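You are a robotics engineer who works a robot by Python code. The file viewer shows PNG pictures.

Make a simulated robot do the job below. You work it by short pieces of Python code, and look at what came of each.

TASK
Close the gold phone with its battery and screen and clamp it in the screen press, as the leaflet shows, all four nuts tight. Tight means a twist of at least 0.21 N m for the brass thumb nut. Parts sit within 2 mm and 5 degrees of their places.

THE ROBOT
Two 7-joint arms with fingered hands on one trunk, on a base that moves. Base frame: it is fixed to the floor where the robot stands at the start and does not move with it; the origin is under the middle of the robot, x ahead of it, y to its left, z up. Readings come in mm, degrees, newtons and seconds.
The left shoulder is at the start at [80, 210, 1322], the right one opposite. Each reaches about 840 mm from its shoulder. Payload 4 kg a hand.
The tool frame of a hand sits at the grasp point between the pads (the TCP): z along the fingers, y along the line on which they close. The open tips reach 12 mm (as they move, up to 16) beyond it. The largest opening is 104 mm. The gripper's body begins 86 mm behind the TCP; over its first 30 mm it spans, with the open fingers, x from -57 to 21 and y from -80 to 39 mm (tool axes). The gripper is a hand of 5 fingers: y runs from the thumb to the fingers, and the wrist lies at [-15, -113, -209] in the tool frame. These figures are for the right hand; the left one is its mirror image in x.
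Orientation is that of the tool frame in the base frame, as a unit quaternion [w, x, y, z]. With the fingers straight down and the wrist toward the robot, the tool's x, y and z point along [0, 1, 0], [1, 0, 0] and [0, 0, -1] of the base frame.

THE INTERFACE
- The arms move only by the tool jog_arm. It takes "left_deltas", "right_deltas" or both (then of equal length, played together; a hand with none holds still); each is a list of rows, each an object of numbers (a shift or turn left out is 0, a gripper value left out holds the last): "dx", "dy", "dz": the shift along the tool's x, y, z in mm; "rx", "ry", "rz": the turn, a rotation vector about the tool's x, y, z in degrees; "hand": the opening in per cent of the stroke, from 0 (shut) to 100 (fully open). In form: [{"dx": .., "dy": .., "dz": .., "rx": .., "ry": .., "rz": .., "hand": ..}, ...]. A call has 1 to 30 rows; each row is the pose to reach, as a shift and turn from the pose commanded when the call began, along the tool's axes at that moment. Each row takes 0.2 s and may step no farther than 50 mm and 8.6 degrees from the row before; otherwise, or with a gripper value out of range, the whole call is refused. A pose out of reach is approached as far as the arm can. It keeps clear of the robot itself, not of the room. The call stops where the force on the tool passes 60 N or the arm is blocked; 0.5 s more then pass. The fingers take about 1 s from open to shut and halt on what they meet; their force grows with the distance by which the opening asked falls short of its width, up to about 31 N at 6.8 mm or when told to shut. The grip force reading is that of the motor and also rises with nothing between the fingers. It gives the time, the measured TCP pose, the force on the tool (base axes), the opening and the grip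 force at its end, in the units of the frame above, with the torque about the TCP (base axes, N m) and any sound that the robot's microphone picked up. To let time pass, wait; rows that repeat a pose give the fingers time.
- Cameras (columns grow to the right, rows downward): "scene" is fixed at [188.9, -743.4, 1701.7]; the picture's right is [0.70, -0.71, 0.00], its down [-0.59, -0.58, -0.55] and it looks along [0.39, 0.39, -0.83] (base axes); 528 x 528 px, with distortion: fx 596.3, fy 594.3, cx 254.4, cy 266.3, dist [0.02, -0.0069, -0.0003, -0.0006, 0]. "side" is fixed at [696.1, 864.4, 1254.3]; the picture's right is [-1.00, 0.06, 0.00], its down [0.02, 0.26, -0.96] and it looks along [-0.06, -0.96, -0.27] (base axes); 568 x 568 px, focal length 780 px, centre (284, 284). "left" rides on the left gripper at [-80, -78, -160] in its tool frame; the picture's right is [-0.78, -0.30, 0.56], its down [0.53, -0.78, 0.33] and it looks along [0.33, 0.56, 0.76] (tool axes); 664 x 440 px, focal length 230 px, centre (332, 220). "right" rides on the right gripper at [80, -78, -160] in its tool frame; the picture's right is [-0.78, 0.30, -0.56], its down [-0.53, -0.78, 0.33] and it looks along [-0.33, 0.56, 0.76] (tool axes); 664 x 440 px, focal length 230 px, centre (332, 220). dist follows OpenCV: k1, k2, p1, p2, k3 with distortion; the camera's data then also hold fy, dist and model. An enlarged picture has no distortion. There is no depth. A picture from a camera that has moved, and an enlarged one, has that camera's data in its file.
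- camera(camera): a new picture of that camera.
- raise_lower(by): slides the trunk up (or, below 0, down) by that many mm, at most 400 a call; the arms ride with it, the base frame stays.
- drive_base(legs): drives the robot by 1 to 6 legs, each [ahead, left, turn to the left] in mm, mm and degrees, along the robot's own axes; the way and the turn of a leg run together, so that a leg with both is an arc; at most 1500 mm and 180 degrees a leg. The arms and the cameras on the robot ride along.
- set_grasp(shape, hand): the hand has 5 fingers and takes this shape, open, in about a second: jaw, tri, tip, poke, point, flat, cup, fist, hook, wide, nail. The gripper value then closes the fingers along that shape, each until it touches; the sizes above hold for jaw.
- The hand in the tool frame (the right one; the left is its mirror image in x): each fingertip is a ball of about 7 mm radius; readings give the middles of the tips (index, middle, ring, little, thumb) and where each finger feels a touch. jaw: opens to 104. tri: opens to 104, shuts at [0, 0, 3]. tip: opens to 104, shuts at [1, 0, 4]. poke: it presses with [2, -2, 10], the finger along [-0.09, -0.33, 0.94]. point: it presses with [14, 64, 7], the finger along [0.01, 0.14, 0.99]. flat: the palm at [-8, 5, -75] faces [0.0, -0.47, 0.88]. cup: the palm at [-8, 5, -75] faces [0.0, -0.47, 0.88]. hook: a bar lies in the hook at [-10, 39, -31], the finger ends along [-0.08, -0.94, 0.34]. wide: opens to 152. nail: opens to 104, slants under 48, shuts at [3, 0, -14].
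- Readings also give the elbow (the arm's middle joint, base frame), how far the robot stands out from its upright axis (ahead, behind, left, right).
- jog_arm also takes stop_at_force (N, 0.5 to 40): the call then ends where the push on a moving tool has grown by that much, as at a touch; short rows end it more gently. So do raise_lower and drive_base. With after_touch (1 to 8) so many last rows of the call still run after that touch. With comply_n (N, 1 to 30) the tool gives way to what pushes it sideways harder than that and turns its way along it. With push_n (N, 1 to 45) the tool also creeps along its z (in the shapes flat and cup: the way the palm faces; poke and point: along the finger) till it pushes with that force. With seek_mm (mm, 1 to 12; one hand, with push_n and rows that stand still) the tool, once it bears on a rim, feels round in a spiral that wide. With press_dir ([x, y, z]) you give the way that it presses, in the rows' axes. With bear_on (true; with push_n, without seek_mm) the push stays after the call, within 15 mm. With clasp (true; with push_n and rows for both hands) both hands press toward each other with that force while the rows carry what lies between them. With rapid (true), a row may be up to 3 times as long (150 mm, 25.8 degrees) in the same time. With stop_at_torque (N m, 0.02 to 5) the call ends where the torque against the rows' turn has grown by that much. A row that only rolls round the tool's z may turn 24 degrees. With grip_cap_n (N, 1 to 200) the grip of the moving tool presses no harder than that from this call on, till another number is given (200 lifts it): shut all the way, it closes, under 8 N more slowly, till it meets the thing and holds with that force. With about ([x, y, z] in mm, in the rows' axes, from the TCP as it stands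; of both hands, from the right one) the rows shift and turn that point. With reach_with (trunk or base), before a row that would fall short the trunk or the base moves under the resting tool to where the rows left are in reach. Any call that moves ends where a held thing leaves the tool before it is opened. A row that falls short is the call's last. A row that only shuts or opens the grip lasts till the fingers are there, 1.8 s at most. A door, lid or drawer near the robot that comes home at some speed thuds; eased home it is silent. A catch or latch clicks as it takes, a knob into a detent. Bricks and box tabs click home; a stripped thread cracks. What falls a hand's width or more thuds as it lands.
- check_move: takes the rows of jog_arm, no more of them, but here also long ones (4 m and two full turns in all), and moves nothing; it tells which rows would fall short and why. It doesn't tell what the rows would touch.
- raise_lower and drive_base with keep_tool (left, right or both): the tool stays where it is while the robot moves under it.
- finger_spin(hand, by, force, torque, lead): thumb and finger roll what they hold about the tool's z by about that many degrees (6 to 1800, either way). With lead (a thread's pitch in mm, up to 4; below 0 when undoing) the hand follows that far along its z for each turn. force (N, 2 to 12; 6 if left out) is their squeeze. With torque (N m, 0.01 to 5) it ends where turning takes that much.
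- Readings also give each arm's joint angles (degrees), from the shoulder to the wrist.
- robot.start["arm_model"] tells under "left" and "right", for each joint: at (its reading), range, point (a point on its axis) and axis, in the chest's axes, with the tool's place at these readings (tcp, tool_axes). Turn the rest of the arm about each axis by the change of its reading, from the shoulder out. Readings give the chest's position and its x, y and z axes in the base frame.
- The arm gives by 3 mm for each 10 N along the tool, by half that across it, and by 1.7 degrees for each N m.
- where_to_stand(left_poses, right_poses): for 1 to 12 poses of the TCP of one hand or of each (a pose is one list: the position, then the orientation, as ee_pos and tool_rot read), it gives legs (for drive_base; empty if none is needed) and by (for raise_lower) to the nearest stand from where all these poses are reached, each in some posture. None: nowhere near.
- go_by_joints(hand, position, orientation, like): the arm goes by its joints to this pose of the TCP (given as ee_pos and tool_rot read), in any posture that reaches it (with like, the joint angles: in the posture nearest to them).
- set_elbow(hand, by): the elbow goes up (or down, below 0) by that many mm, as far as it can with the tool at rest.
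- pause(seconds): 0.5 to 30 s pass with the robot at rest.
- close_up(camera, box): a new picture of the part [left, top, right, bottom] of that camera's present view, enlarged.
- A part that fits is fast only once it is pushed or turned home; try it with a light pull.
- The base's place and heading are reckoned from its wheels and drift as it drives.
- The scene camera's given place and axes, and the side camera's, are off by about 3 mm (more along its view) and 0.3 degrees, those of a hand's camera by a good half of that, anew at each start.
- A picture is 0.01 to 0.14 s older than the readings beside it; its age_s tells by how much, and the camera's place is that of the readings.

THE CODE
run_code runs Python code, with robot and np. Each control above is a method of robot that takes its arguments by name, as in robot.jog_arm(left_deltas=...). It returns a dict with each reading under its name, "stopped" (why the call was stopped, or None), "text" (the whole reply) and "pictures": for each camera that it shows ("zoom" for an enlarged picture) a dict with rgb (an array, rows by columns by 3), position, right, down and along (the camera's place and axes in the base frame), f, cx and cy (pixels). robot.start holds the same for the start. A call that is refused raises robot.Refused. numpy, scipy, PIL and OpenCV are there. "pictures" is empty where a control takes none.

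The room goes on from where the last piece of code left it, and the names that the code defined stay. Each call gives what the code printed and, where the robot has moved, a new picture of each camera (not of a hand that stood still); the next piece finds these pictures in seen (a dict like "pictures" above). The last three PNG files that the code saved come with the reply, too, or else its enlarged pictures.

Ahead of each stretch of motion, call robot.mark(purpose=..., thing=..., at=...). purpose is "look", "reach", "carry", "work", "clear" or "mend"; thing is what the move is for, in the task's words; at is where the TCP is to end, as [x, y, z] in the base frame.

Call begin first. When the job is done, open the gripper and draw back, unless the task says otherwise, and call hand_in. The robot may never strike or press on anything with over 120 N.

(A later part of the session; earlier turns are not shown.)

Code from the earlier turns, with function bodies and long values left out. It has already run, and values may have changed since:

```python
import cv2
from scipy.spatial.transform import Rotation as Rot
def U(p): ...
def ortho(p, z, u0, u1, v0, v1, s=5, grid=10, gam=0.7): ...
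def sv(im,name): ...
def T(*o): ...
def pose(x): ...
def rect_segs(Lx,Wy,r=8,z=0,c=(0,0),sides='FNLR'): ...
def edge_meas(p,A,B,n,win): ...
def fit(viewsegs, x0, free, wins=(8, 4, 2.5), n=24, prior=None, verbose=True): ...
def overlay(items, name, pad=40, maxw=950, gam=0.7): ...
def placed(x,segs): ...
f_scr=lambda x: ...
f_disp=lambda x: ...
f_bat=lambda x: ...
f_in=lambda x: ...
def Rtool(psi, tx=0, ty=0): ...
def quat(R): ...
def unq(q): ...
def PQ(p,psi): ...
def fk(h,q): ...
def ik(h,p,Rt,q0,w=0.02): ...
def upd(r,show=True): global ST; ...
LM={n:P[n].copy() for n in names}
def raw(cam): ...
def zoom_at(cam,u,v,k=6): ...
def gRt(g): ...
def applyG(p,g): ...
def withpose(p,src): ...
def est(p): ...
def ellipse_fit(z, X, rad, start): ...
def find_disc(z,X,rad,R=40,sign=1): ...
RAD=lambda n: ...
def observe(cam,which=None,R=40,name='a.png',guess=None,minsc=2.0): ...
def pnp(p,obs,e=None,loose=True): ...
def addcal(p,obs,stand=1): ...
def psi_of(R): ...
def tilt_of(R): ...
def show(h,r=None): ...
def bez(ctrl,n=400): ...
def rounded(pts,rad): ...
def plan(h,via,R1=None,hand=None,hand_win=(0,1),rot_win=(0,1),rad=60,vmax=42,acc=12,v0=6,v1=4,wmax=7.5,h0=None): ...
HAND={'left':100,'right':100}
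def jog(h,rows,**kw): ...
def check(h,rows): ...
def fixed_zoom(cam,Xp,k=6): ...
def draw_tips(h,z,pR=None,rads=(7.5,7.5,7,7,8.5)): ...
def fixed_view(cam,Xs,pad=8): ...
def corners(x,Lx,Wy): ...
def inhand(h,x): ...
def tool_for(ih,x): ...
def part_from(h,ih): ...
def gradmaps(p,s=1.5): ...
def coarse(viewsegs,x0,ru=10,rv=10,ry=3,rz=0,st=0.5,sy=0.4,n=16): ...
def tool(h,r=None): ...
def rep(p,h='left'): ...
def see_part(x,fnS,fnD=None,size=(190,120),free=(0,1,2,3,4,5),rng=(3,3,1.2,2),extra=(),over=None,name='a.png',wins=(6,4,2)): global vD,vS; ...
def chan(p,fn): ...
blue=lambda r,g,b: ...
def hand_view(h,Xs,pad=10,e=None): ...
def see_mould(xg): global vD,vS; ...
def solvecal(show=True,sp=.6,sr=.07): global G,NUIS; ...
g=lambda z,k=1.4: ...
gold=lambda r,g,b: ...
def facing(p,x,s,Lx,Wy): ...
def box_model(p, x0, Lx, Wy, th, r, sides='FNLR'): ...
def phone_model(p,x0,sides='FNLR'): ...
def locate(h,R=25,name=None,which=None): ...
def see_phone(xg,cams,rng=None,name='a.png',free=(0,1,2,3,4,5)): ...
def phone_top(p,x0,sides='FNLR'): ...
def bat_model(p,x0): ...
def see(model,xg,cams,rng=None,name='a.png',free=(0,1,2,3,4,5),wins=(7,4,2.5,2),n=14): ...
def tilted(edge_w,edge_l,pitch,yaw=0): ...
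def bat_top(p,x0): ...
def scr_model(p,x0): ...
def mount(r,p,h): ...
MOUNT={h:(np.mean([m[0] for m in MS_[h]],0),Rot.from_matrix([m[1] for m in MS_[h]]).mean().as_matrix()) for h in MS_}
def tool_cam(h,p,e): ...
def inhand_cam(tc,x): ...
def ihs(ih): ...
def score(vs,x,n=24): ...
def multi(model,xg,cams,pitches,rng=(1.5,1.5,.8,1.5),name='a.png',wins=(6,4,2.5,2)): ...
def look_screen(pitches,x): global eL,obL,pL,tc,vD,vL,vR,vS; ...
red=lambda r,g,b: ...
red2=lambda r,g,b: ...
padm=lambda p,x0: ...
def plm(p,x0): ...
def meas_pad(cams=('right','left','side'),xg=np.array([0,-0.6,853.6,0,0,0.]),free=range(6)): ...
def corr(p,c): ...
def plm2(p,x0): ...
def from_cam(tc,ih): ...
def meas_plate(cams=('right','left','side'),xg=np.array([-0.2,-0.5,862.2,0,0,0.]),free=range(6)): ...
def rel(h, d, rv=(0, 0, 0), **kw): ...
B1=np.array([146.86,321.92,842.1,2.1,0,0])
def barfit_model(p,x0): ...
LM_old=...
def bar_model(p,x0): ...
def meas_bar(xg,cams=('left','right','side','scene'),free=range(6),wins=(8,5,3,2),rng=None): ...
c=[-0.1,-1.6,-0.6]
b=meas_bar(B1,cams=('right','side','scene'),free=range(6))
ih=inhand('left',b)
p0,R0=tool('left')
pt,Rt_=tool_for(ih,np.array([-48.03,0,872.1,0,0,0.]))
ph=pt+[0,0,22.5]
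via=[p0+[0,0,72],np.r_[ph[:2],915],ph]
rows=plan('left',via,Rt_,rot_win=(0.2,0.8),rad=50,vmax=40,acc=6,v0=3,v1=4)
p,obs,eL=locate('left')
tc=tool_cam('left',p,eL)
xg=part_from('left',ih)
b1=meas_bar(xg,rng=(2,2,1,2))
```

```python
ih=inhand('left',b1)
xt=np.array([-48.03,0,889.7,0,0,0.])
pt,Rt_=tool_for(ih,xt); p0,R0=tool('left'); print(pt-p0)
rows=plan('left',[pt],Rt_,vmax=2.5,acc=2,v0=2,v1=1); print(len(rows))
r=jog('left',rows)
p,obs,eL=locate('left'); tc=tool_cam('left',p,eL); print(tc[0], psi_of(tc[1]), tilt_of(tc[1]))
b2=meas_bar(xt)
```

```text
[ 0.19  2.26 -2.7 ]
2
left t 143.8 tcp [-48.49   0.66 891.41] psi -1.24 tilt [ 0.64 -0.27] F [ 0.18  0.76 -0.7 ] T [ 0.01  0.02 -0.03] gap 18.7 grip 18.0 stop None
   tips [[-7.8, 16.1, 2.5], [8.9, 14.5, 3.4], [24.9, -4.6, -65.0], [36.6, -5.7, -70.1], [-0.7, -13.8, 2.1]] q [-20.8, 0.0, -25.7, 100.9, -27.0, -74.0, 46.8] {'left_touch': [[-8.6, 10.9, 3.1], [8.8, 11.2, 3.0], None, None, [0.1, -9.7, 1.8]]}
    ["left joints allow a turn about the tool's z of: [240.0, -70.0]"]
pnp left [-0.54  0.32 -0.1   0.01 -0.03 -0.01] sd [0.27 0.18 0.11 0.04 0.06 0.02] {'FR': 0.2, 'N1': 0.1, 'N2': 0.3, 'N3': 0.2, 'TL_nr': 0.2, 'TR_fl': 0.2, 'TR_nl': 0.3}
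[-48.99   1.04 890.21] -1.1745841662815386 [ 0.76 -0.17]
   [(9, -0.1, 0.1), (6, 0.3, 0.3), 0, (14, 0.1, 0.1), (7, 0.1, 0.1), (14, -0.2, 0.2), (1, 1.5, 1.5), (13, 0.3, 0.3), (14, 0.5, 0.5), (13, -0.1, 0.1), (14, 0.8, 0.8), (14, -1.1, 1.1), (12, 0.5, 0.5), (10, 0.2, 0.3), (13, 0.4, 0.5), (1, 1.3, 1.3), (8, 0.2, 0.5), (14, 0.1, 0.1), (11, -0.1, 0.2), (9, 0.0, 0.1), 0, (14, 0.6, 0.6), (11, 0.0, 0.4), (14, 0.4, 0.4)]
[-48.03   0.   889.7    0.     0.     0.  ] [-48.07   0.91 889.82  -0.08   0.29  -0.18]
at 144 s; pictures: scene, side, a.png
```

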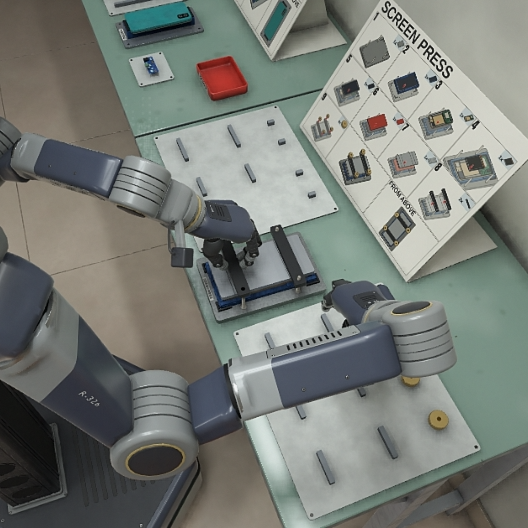

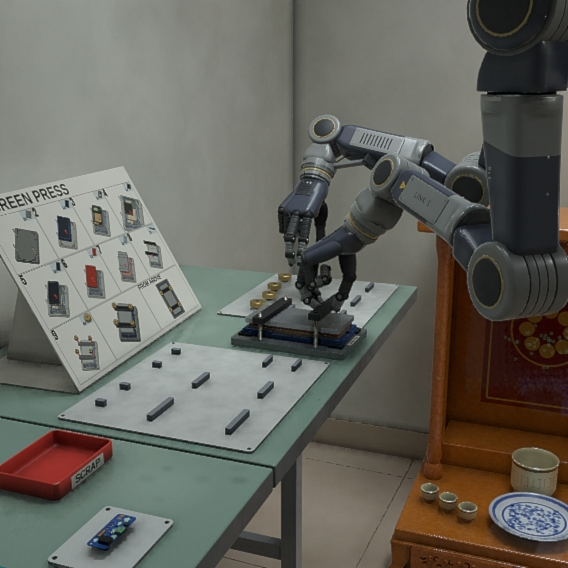

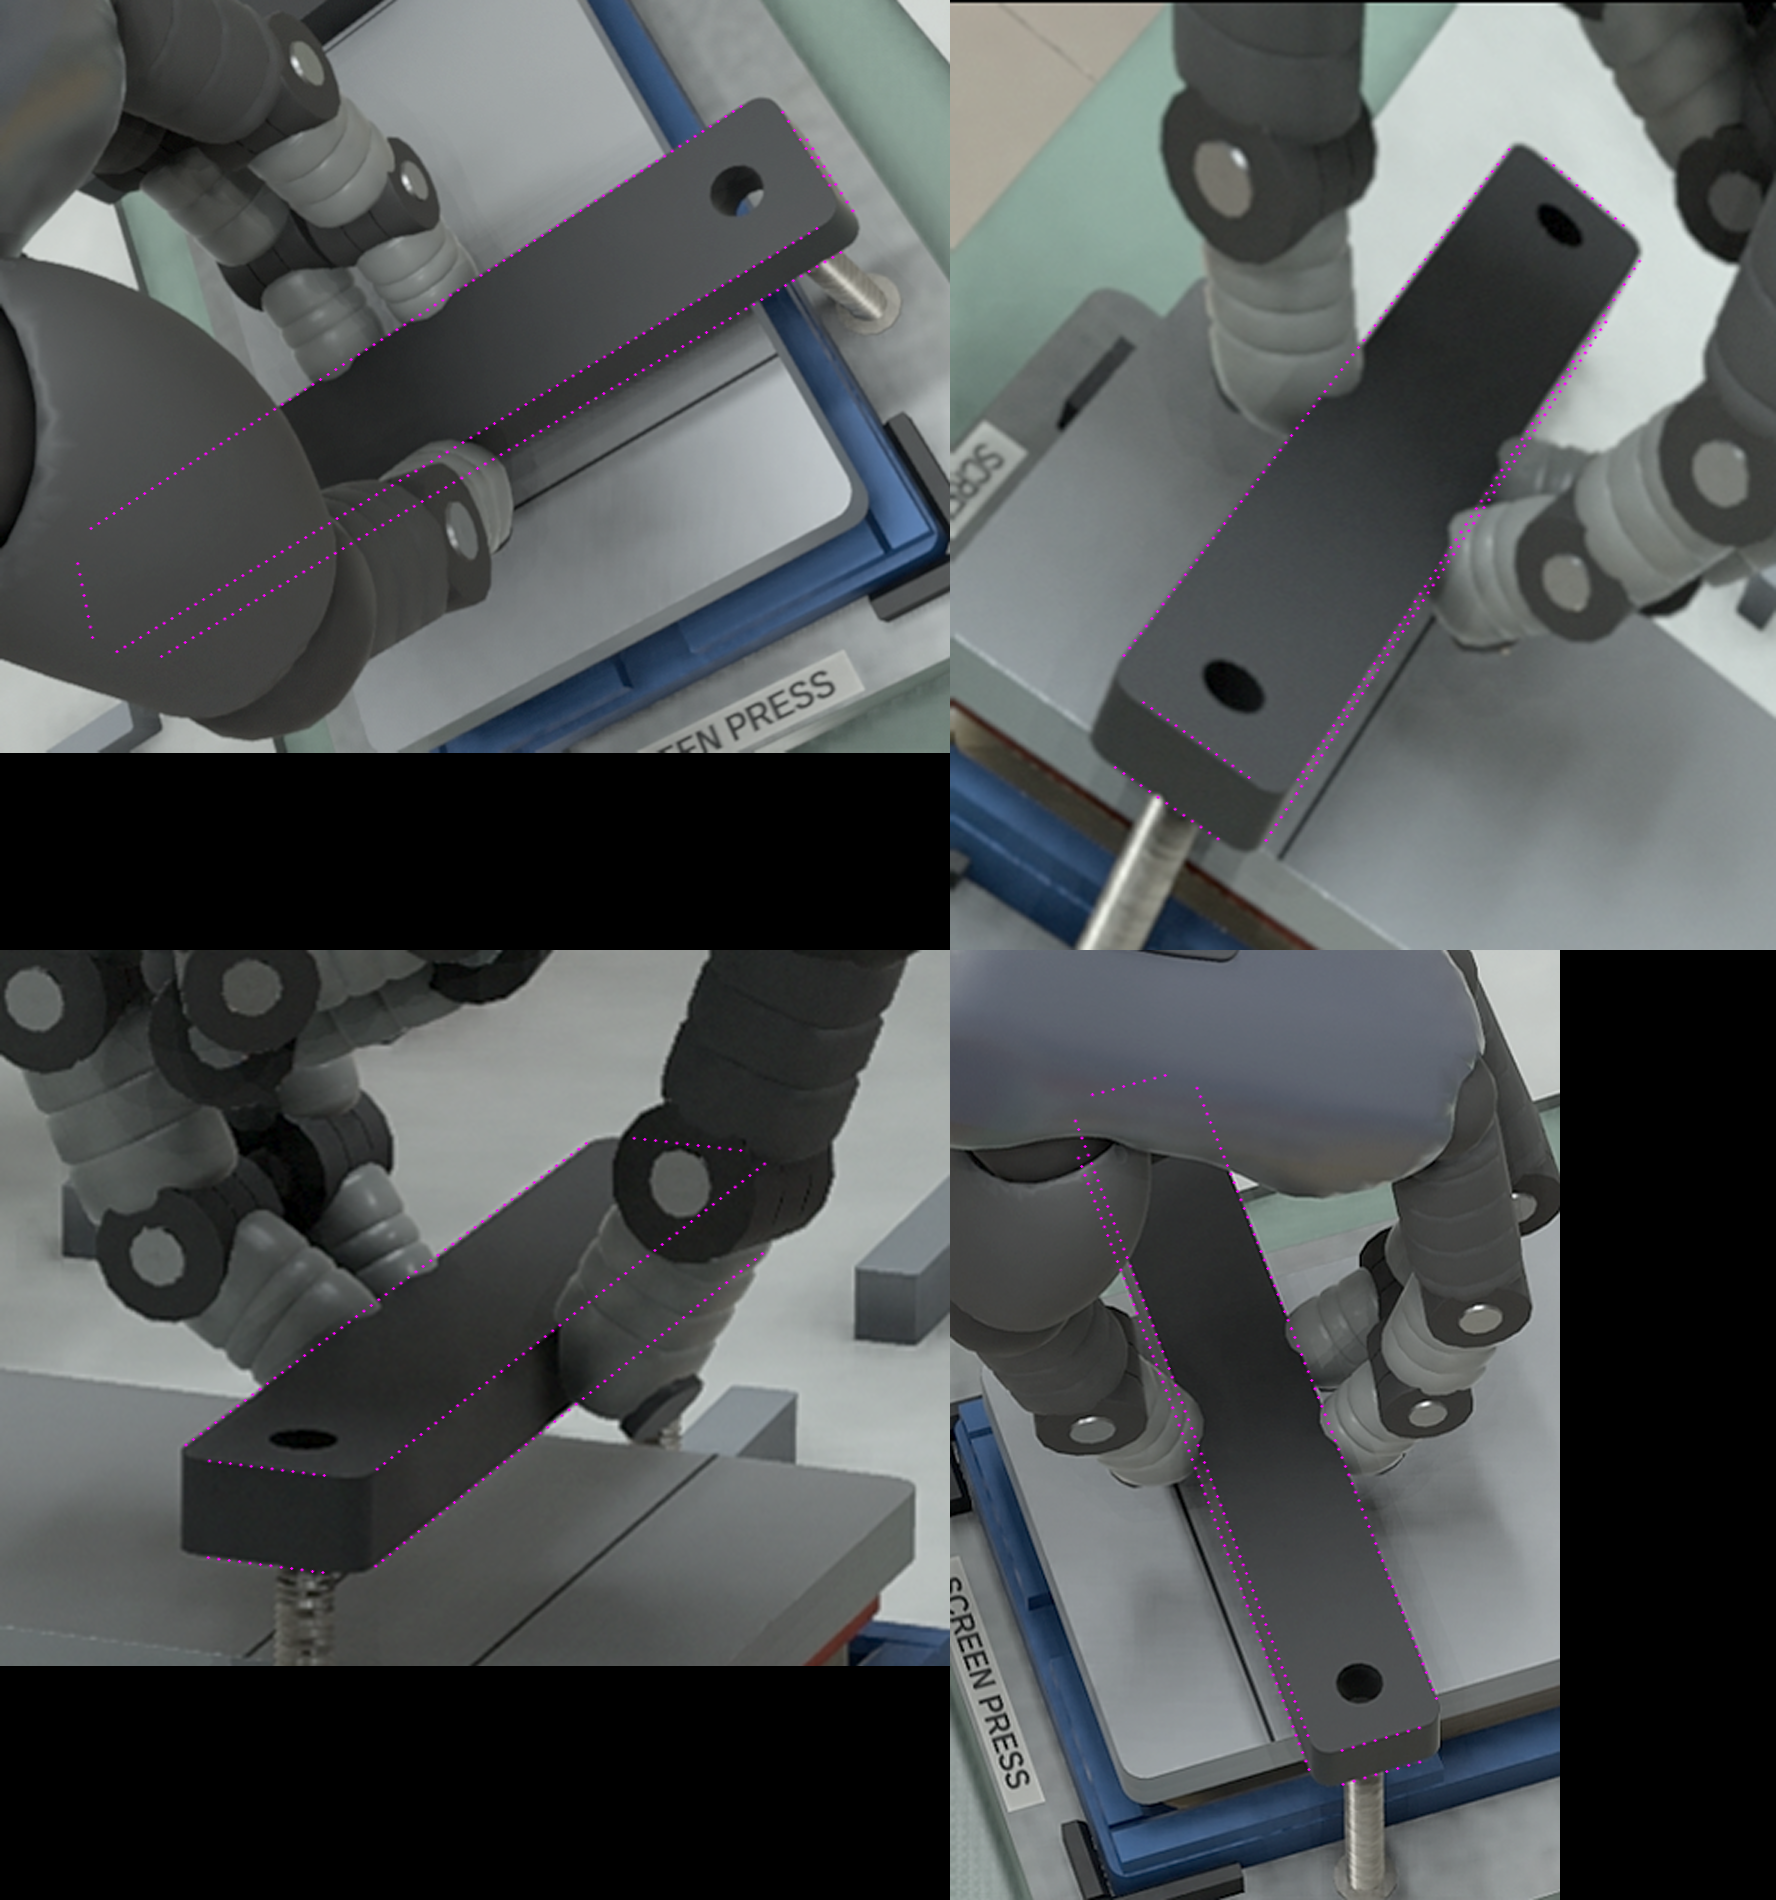

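```python
c=[0,-0.6]; rv=[-0.2,0,0.05]
rows=[rel('left',c+[-dz],rv) for dz in (0.2,1.1,2.1,3.4,5.5,8.5,11.5,13.5,14.4)]
r=jog('left',rows,stop_at_force=6)
p,obs,eL=locate('left'); tc=tool_cam('left',p,eL); print(tc[0], psi_of(tc[1]), tilt_of(tc[1]))
b4=meas_bar(np.array([-48.03,0,tc[0][2]-0.4,0,0,0.]))
```

```text
left t 146.0 tcp [-48.04   0.21 876.21] psi -0.92 tilt [ 0.97 -0.61] F [-0.63  0.14 -0.8 ] T [-0.01  0.   -0.02] gap 18.7 grip 18.2 stop None
   tips [[-7.8, 16.1, 2.5], [8.9, 14.5, 3.4], [24.9, -4.6, -65.0], [36.6, -5.7, -70.1], [-0.2, -13.4, 1.7]] q [-20.7, -0.7, -25.6, 98.6, -27.6, -71.2, 48.5] {'left_touch': [[-8.1, 10.3, 3.0], [9.4, 11.8, 2.6], None, None, [0.0, -9.1, 2.1]]}
    ["left joints allow a turn about the tool's z of: [240.0, -70.0]"]
pnp left [-0.24  0.75 -0.72  0.04 -0.02  0.  ] sd [0.18 0.11 0.09 0.02 0.04 0.02] {'FR': 0.2, 'N1': 0.1, 'N2': 0.1, 'NR': 0.1, 'TL_nr': 0.2, 'TR_fl': 0.2, 'TR_nl': 0.3}
[-48.43  -0.14 876.17] -0.8177692448342216 [ 0.87 -0.57]
   [(9, -0.1, 0.1), (7, 0.3, 0.3), 0, (14, 0.2, 0.2), (7, 0.1, 0.1), (14, -0.1, 0.1), (7, -0.8, 0.8), (13, 0.0, 0.3), (14, 0.3, 0.3), (14, 0.4, 0.6), (11, 0.5, 0.5), (14, -0.6, 0.6), (12, 0.4, 0.4), (9, 0.2, 0.2), (12, 0.4, 0.5), (7, 0.0, 0.3), (10, 0.2, 0.4), (14, 0.1, 0.1), (12, -0.0, 0.1), (8, -0.2, 0.2), 0, (14, -1.0, 1.0), (10, -0.1, 0.3), (14, 0.8, 0.8)]
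[-48.03   0.   875.77   0.     0.     0.  ] [-47.47  -0.25 875.7    0.11  -0.14  -0.45]
at 146 s; pictures: scene, left, side, a.png
```

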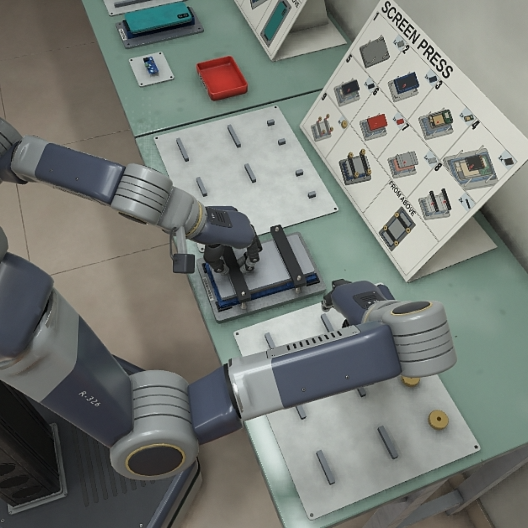

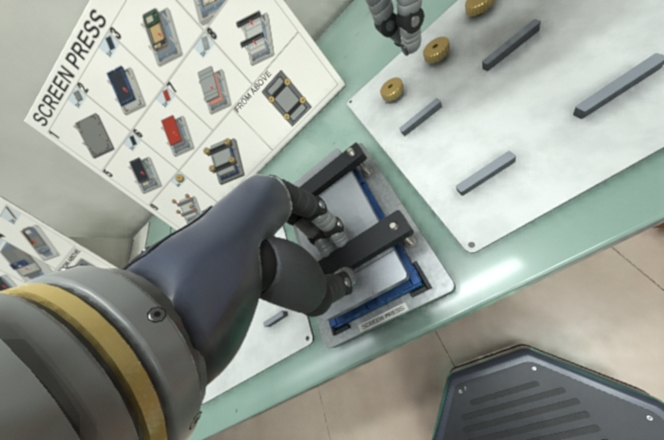

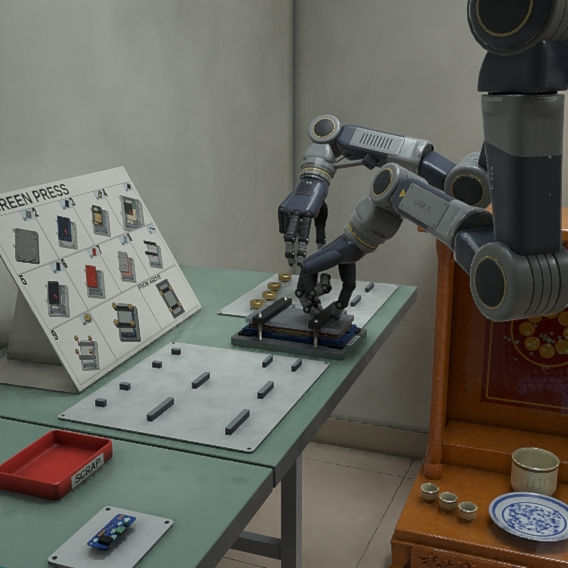

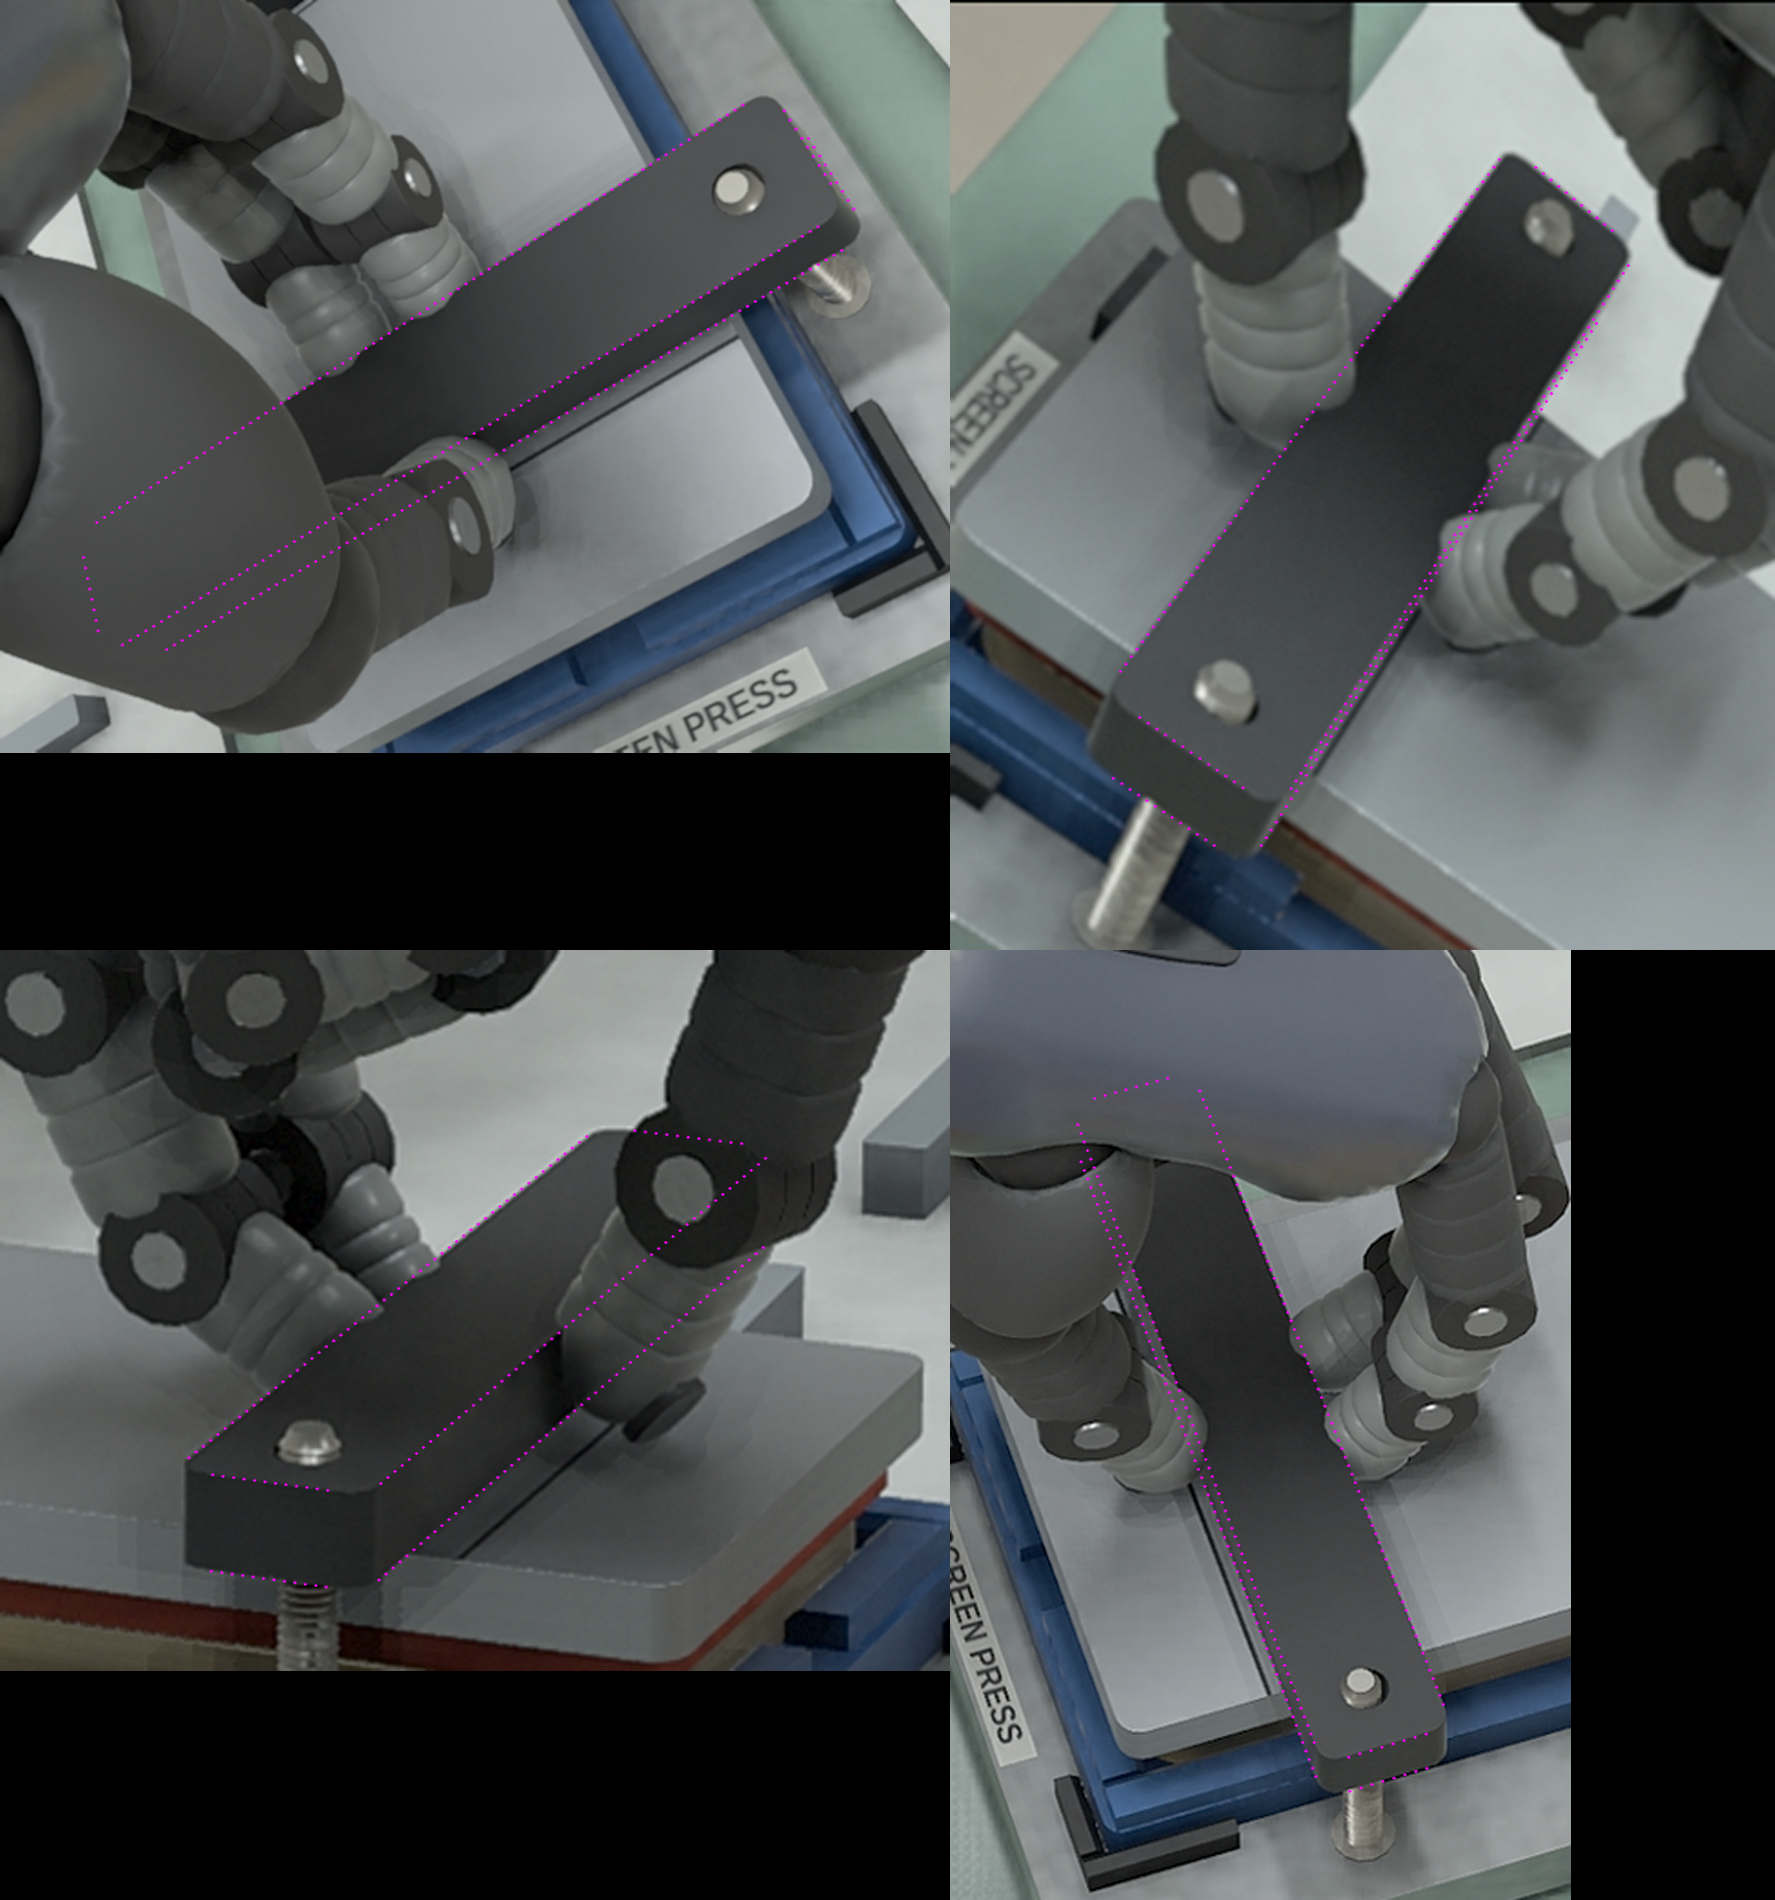

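```python
STUD={'NL':np.array([-48.05,53.08]),'FL':np.array([48.01,53.02]),'NR':np.array([-48.0,-53.05]),'FR':np.array([48.04,-53.05])}
def camview(h,p,R,X):
    c=p+R@MOUNT[h][0]; Rc=R@MOUNT[h][1]; d=(np.atleast_2d(X)-c)@Rc
    return np.c_[332+230*d[:,0]/d[:,2],220+230*d[:,1]/d[:,2],d[:,2]].round(0)
X=np.array([np.r_[v,885] for v in STUD.values()])
for pp,psi in [((45,186,924),-85),((20,225,935),-65),((20,215,930),-45),((0,215,930),-30),((-20,215,930),0)]:
    print(pp,psi,camview('left',np.array(pp,float),Rtool(psi),X).tolist())
print(U(np.array(robot.start['pictures']['side']['position'])),U(np.array(robot.start['pictures']['scene']['position'])))
```

```text
(45, 186, 924) -85 [[396.0, 126.0, 255.0], [327.0, 173.0, 292.0], [366.0, 79.0, 311.0], [312.0, 123.0, 348.0]]
(20, 225, 935) -65 [[421.0, 113.0, 255.0], [347.0, 142.0, 307.0], [415.0, 50.0, 294.0], [349.0, 85.0, 345.0]]
(20, 215, 930) -45 [[483.0, 122.0, 208.0], [386.0, 130.0, 269.0], [508.0, 29.0, 225.0], [412.0, 56.0, 285.0]]
(0, 215, 930) -30 [[506.0, 138.0, 193.0], [408.0, 123.0, 255.0], [574.0, 29.0, 191.0], [458.0, 41.0, 254.0]]
(-20, 215, 930) 0 [[574.0, 198.0, 156.0], [481.0, 122.0, 209.0], [802.0, 83.0, 120.0], [620.0, 27.0, 174.0]]
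[-454.1  1143.75 1254.3 ] [-194.68 -522.07 1701.7 ]
at 146 s; pictures: none, as the robot has not moved
```

```python
ppark=np.array([20,218,930.])
robot.mark(purpose='clear',thing='black bar',at=rep(ppark,'left'))
r=jog('left',[rel('left',[0,0,0.6],hand=22),rel('left',[0,0,2.5],hand=29)])
p0,R0=tool('left')
rows=plan('left',[p0+[0,0,52],ppark],Rtool(-55),rot_win=(0.15,1),rad=40,vmax=40,acc=9,v0=5,v1=6); print(len(rows))
r=jog('left',rows)
p,obs,eL=locate('left'); tc=tool_cam('left',p,eL); print(tc[0], psi_of(tc[1]), tilt_of(tc[1]))
pR,obs,eR=locate('right')
BARN=meas_bar(np.array([-48.03,0,872.1,0,0,0.]))
```

```text
left t 147.1 tcp [-48.13   0.17 879.21] psi -0.92 tilt [ 0.97 -0.61] F [-0.31  0.18  0.7 ] T [ 0.02 -0.   -0.01] gap 29.4 grip 0.0 stop None
   tips [[-8.5, 21.2, 2.2], [7.5, 21.0, 3.8], [23.9, -6.2, -64.4], [36.6, -5.7, -70.1], [-0.8, -20.6, 1.4]] q [-20.7, -0.5, -25.7, 99.0, -27.5, -71.7, 48.3] {}
    ["left joints allow a turn about the tool's z of: [240.0, -70.0]"]
12
left t 150.5 tcp [ 19.42 219.11 928.81] psi -54.81 tilt [ 0.08 -0.35] F [ 0.09 -0.18  1.1 ] T [0.   0.01 0.  ] gap 29.9 grip 0.0 stop None
   tips [[-9.2, 21.9, 4.1], [8.2, 22.5, 2.9], [25.5, -7.4, -55.2], [35.9, -7.6, -62.5], [-0.2, -22.7, 3.0]] q [12.5, 14.1, 7.0, 93.9, 34.2, -95.1, -67.1] {}
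    ["left joints allow a turn about the tool's z of: [150.0, -260.0]"]
pnp left [ 0.46 -0.09 -0.34  0.02 -0.01 -0.03] sd [0.19 0.11 0.07 0.01 0.03 0.01] {'FL': 0.1, 'FR': 16.4, 'N1': 0.3, 'N2': 0.1, 'N3': 0.2, 'NL': 0.1, 'NR': 21.6, 'TL_fl': 0.0, 'TL_nr': 0.2, 'TR_fl': 0.1, 'TR_fr': 0.3, 'TR_nl': 0.3}
[ 19.26 217.59 927.77] -54.8231104902348 [ 0.17 -0.34]
pnp right [ 0.15  0.2  -1.15  0.11 -0.02 -0.02] sd [0.17 0.12 0.09 0.02 0.03 0.02] {'FL': 12.2, 'FR': 0.1, 'N1': 0.2, 'N3': 0.2, 'NL': 17.3, 'NR': 0.1, 'TL_fl': 0.1, 'TL_fr': 0.2, 'TL_nl': 0.1, 'TR_fl': 5.4, 'TR_nl': 0.1}
   [(14, 0.3, 0.3), (14, 0.1, 0.1), (13, -0.2, 0.4), (14, -0.3, 0.3), (12, -0.1, 0.1), (14, -0.1, 0.1), (11, -0.9, 1.2), (14, 0.0, 0.5), (10, 0.3, 0.3), (11, 0.4, 0.5), (11, -0.5, 0.5), (14, -0.5, 0.5), (14, 0.1, 0.1), (14, 0.2, 0.2), (14, -0.0, 0.3), (14, -0.1, 0.1), (13, -0.0, 0.0), (14, -0.0, 0.1), (14, -0.1, 0.1), (14, -0.0, 0.0), (14, -0.3, 0.3), (14, 0.1, 0.1), (6, -0.0, 0.2), (14, -0.0, 0.0)]
[-48.03   0.   872.1    0.     0.     0.  ] [-47.62  -0.14 872.    -0.12  -0.     0.2 ]
at 151 s; pictures: scene, left, side, a.png
```

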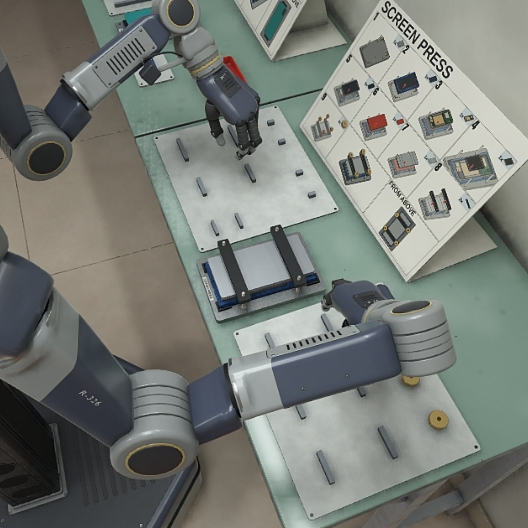

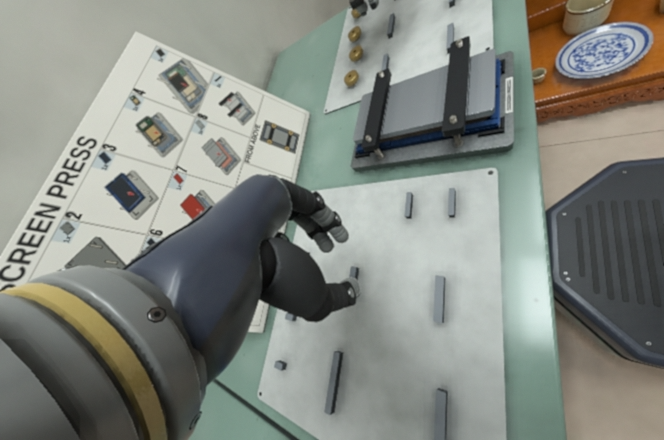

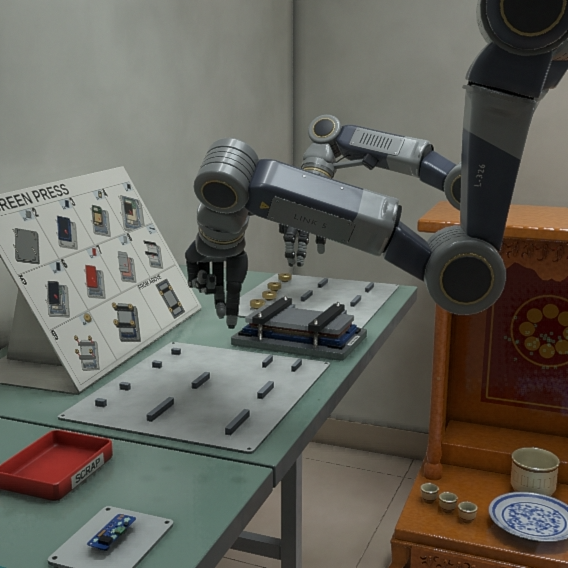

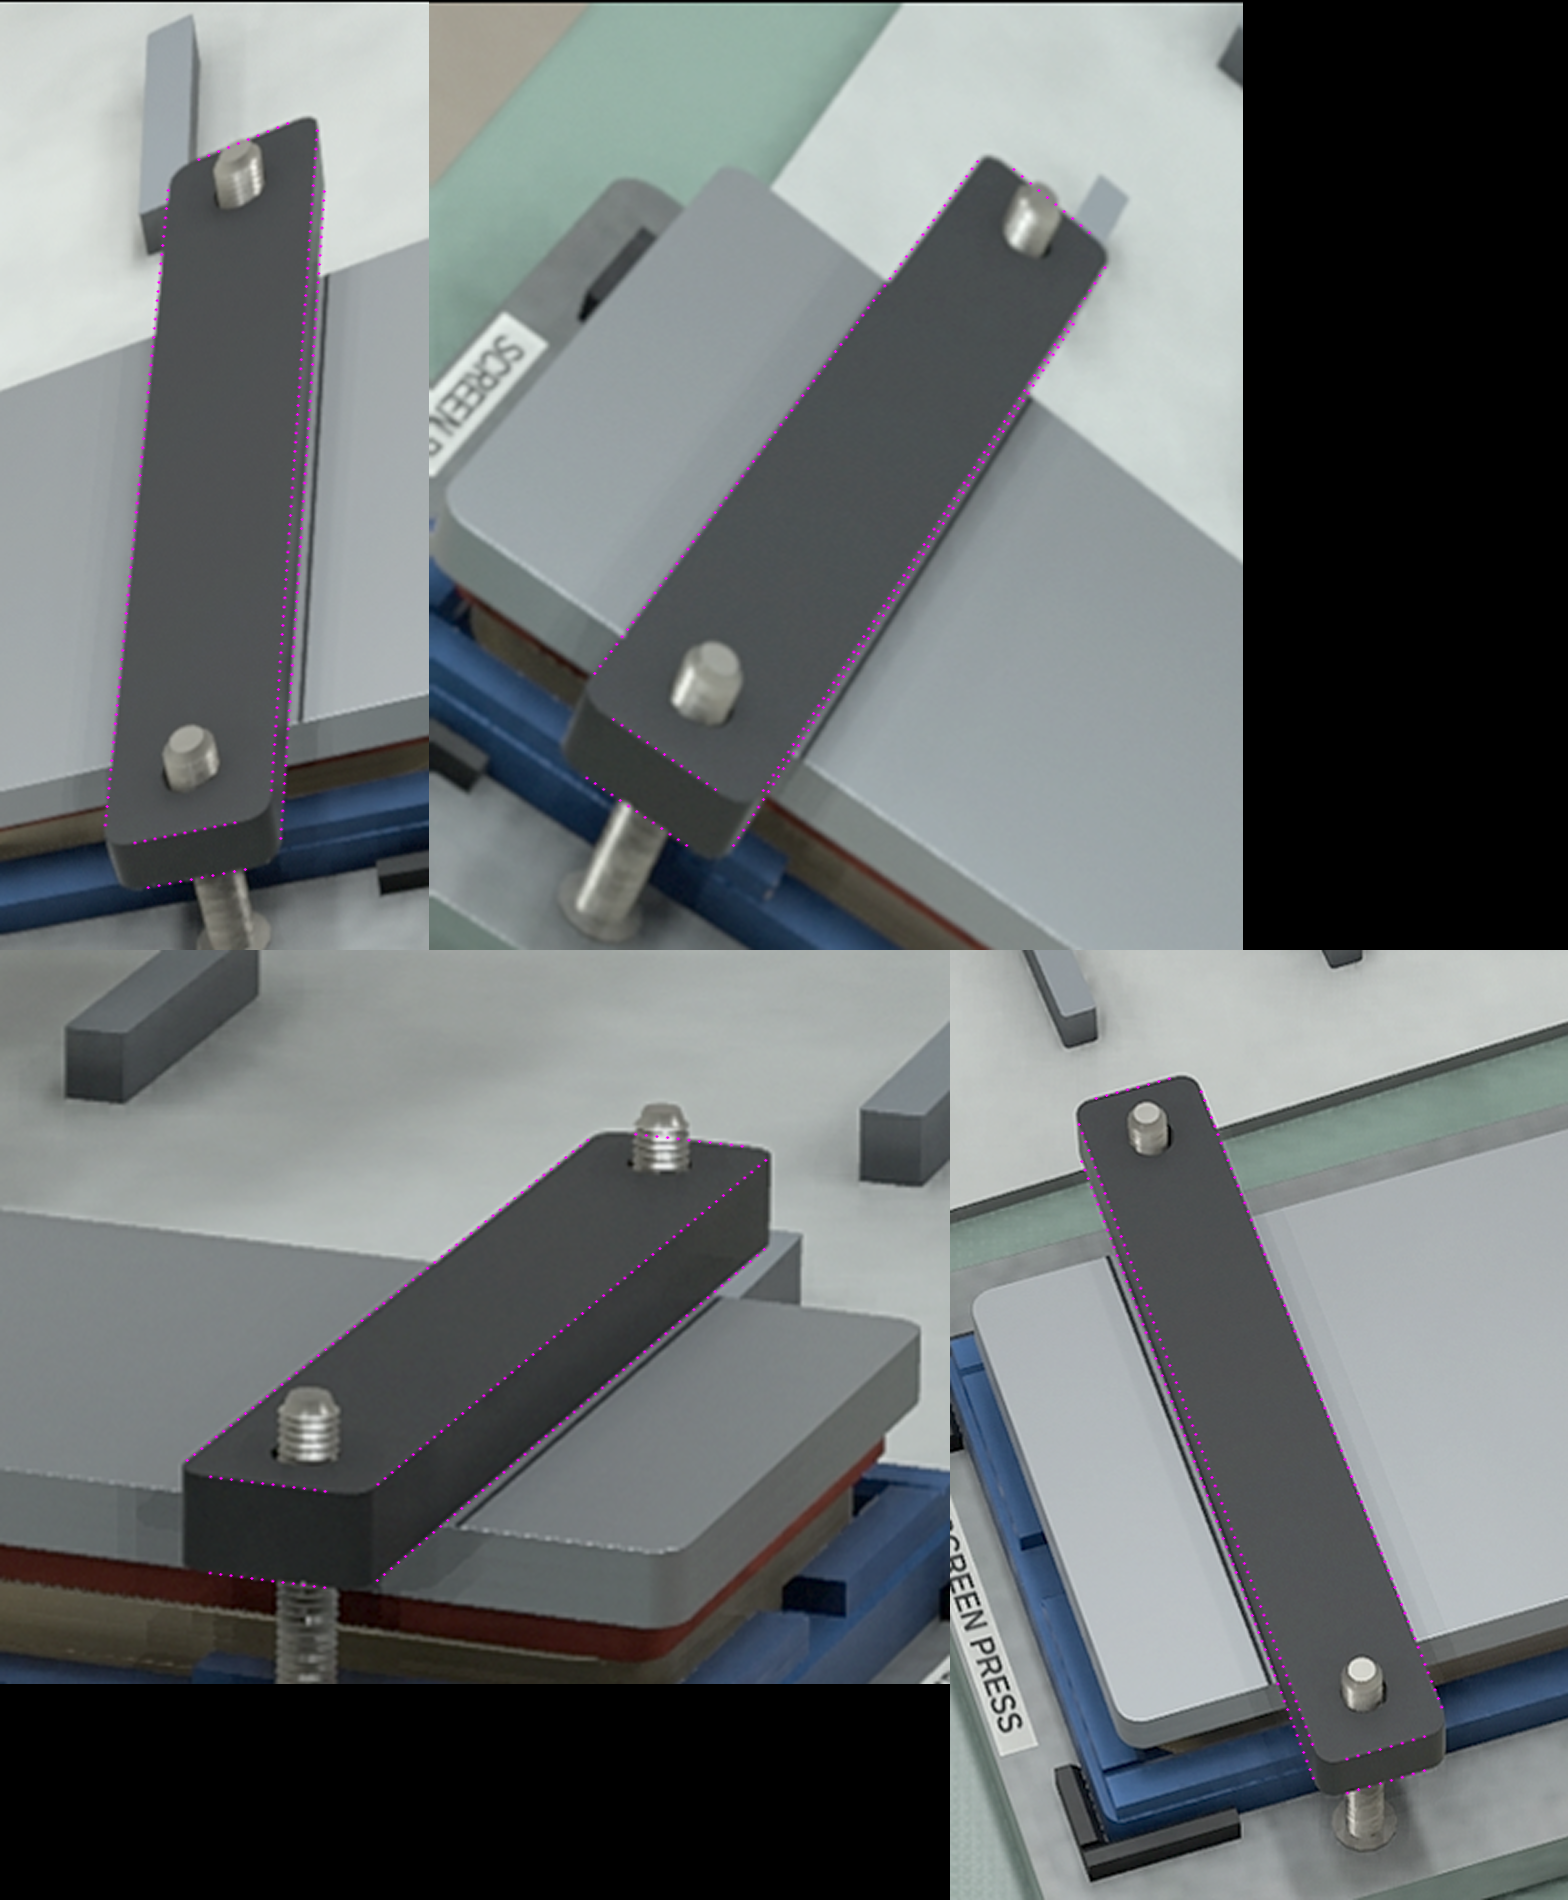

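```python
NUT={k:np.array(U(np.array(LM[k][0] if isinstance(LM[k],(tuple,list)) and np.ndim(LM[k][0]) else LM[k]))) for k in ('N1','N2','N3','N4')}
print(LM['N1'],NUT)
a=fixed_zoom('side',NUT['N1']-[0,0,7]); b=hand_view('right',[NUT['N3']+[-20,-20,0],NUT['N3']+[20,20,-15],NUT['N3']+[20,-20,0],NUT['N3']+[-20,20,-15]],e=eR)
sv(cv2.resize(a['rgb'],None,fx=2.5,fy=2.5,interpolation=cv2.INTER_CUBIC),'a.png'); sv(cv2.resize(b['rgb'],None,fx=3,fy=3,interpolation=cv2.INTER_CUBIC),'b.png')
```

```text
[ 660.58 -539.65  838.18] {'N1': array([ 137.48, -130.08,  838.18]), 'N2': array([ 140.52, -192.26,  838.17]), 'N3': array([ 156.93, -255.46,  838.17]), 'N4': array([ 164.7 , -329.28,  838.17])}
at 151 s; pictures: a.png, b.png
```

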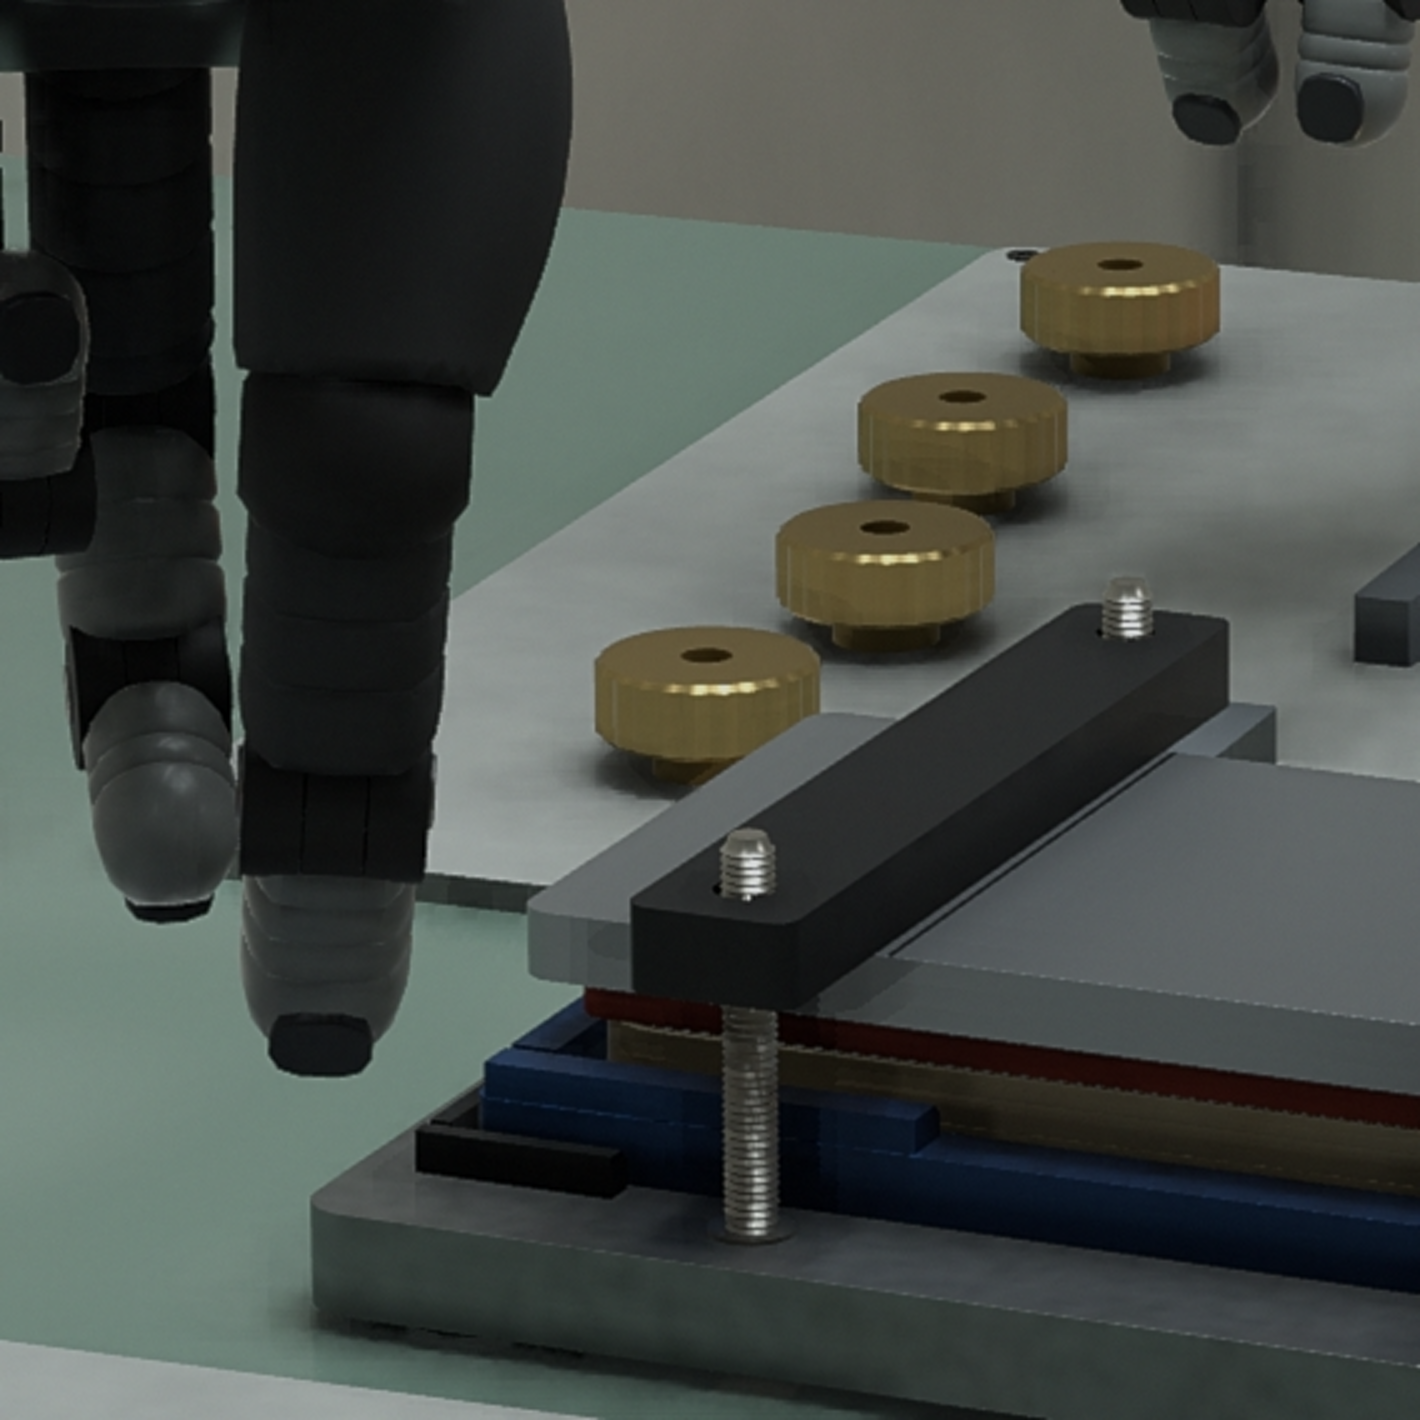

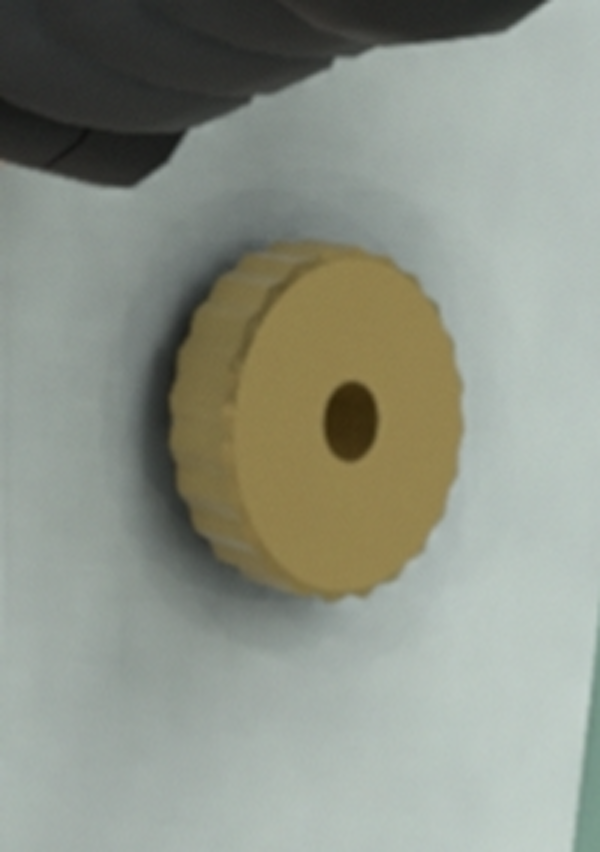

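```python
pg=NUT['N1']+[0,0,0]
robot.mark(purpose='reach',thing='brass thumb nut',at=rep(pg,'right'))
r=upd(robot.set_grasp(shape='tip',hand='right')); HAND['right']=100; show('right')
p0,R0=tool('right')
for psi in (45,):
    for tgt in list(NUT.values())+[np.r_[v,887] for v in STUD.values()]:
        d=R0.T@(tgt-p0); rv=np.degrees(Rot.from_matrix(R0.T@Rtool(psi)).as_rotvec())
        print(psi,tgt,robot.check_move(right_deltas=[dict(zip(('dx','dy','dz','rx','ry','rz'),map(float,np.r_[d,rv])))])['text'].split('\n')[0])
```

```text
right t 151.4 tcp [  60.21 -194.69  921.21] psi 85.75 tilt [0.03 0.47] F [-0.04  0.54 -0.6 ] T [-0.01  0.02  0.  ] gap 98.4 grip 0.2 stop None
   tips [[1.6, 57.5, 2.7], [-9.0, -2.2, -45.4], [-25.0, -6.8, -55.4], [-36.5, -9.2, -61.8], [0.3, -59.4, 2.6]] q [29.5, 33.3, -25.3, 69.3, 51.6, -98.5, -85.4] {}
45 [ 137.48 -130.08  838.18] every row is in reach
45 [ 140.52 -192.26  838.17] every row is in reach
45 [ 156.93 -255.46  838.17] every row is in reach
45 [ 164.7  -329.28  838.17] every row is in reach
45 [-48.05  53.08 887.  ] every row is in reach
45 [ 48.01  53.02 887.  ] every row is in reach
45 [-48.   -53.05 887.  ] every row is in reach
45 [ 48.04 -53.05 887.  ] every row is in reach
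at 151 s; pictures: scene, right, side
```

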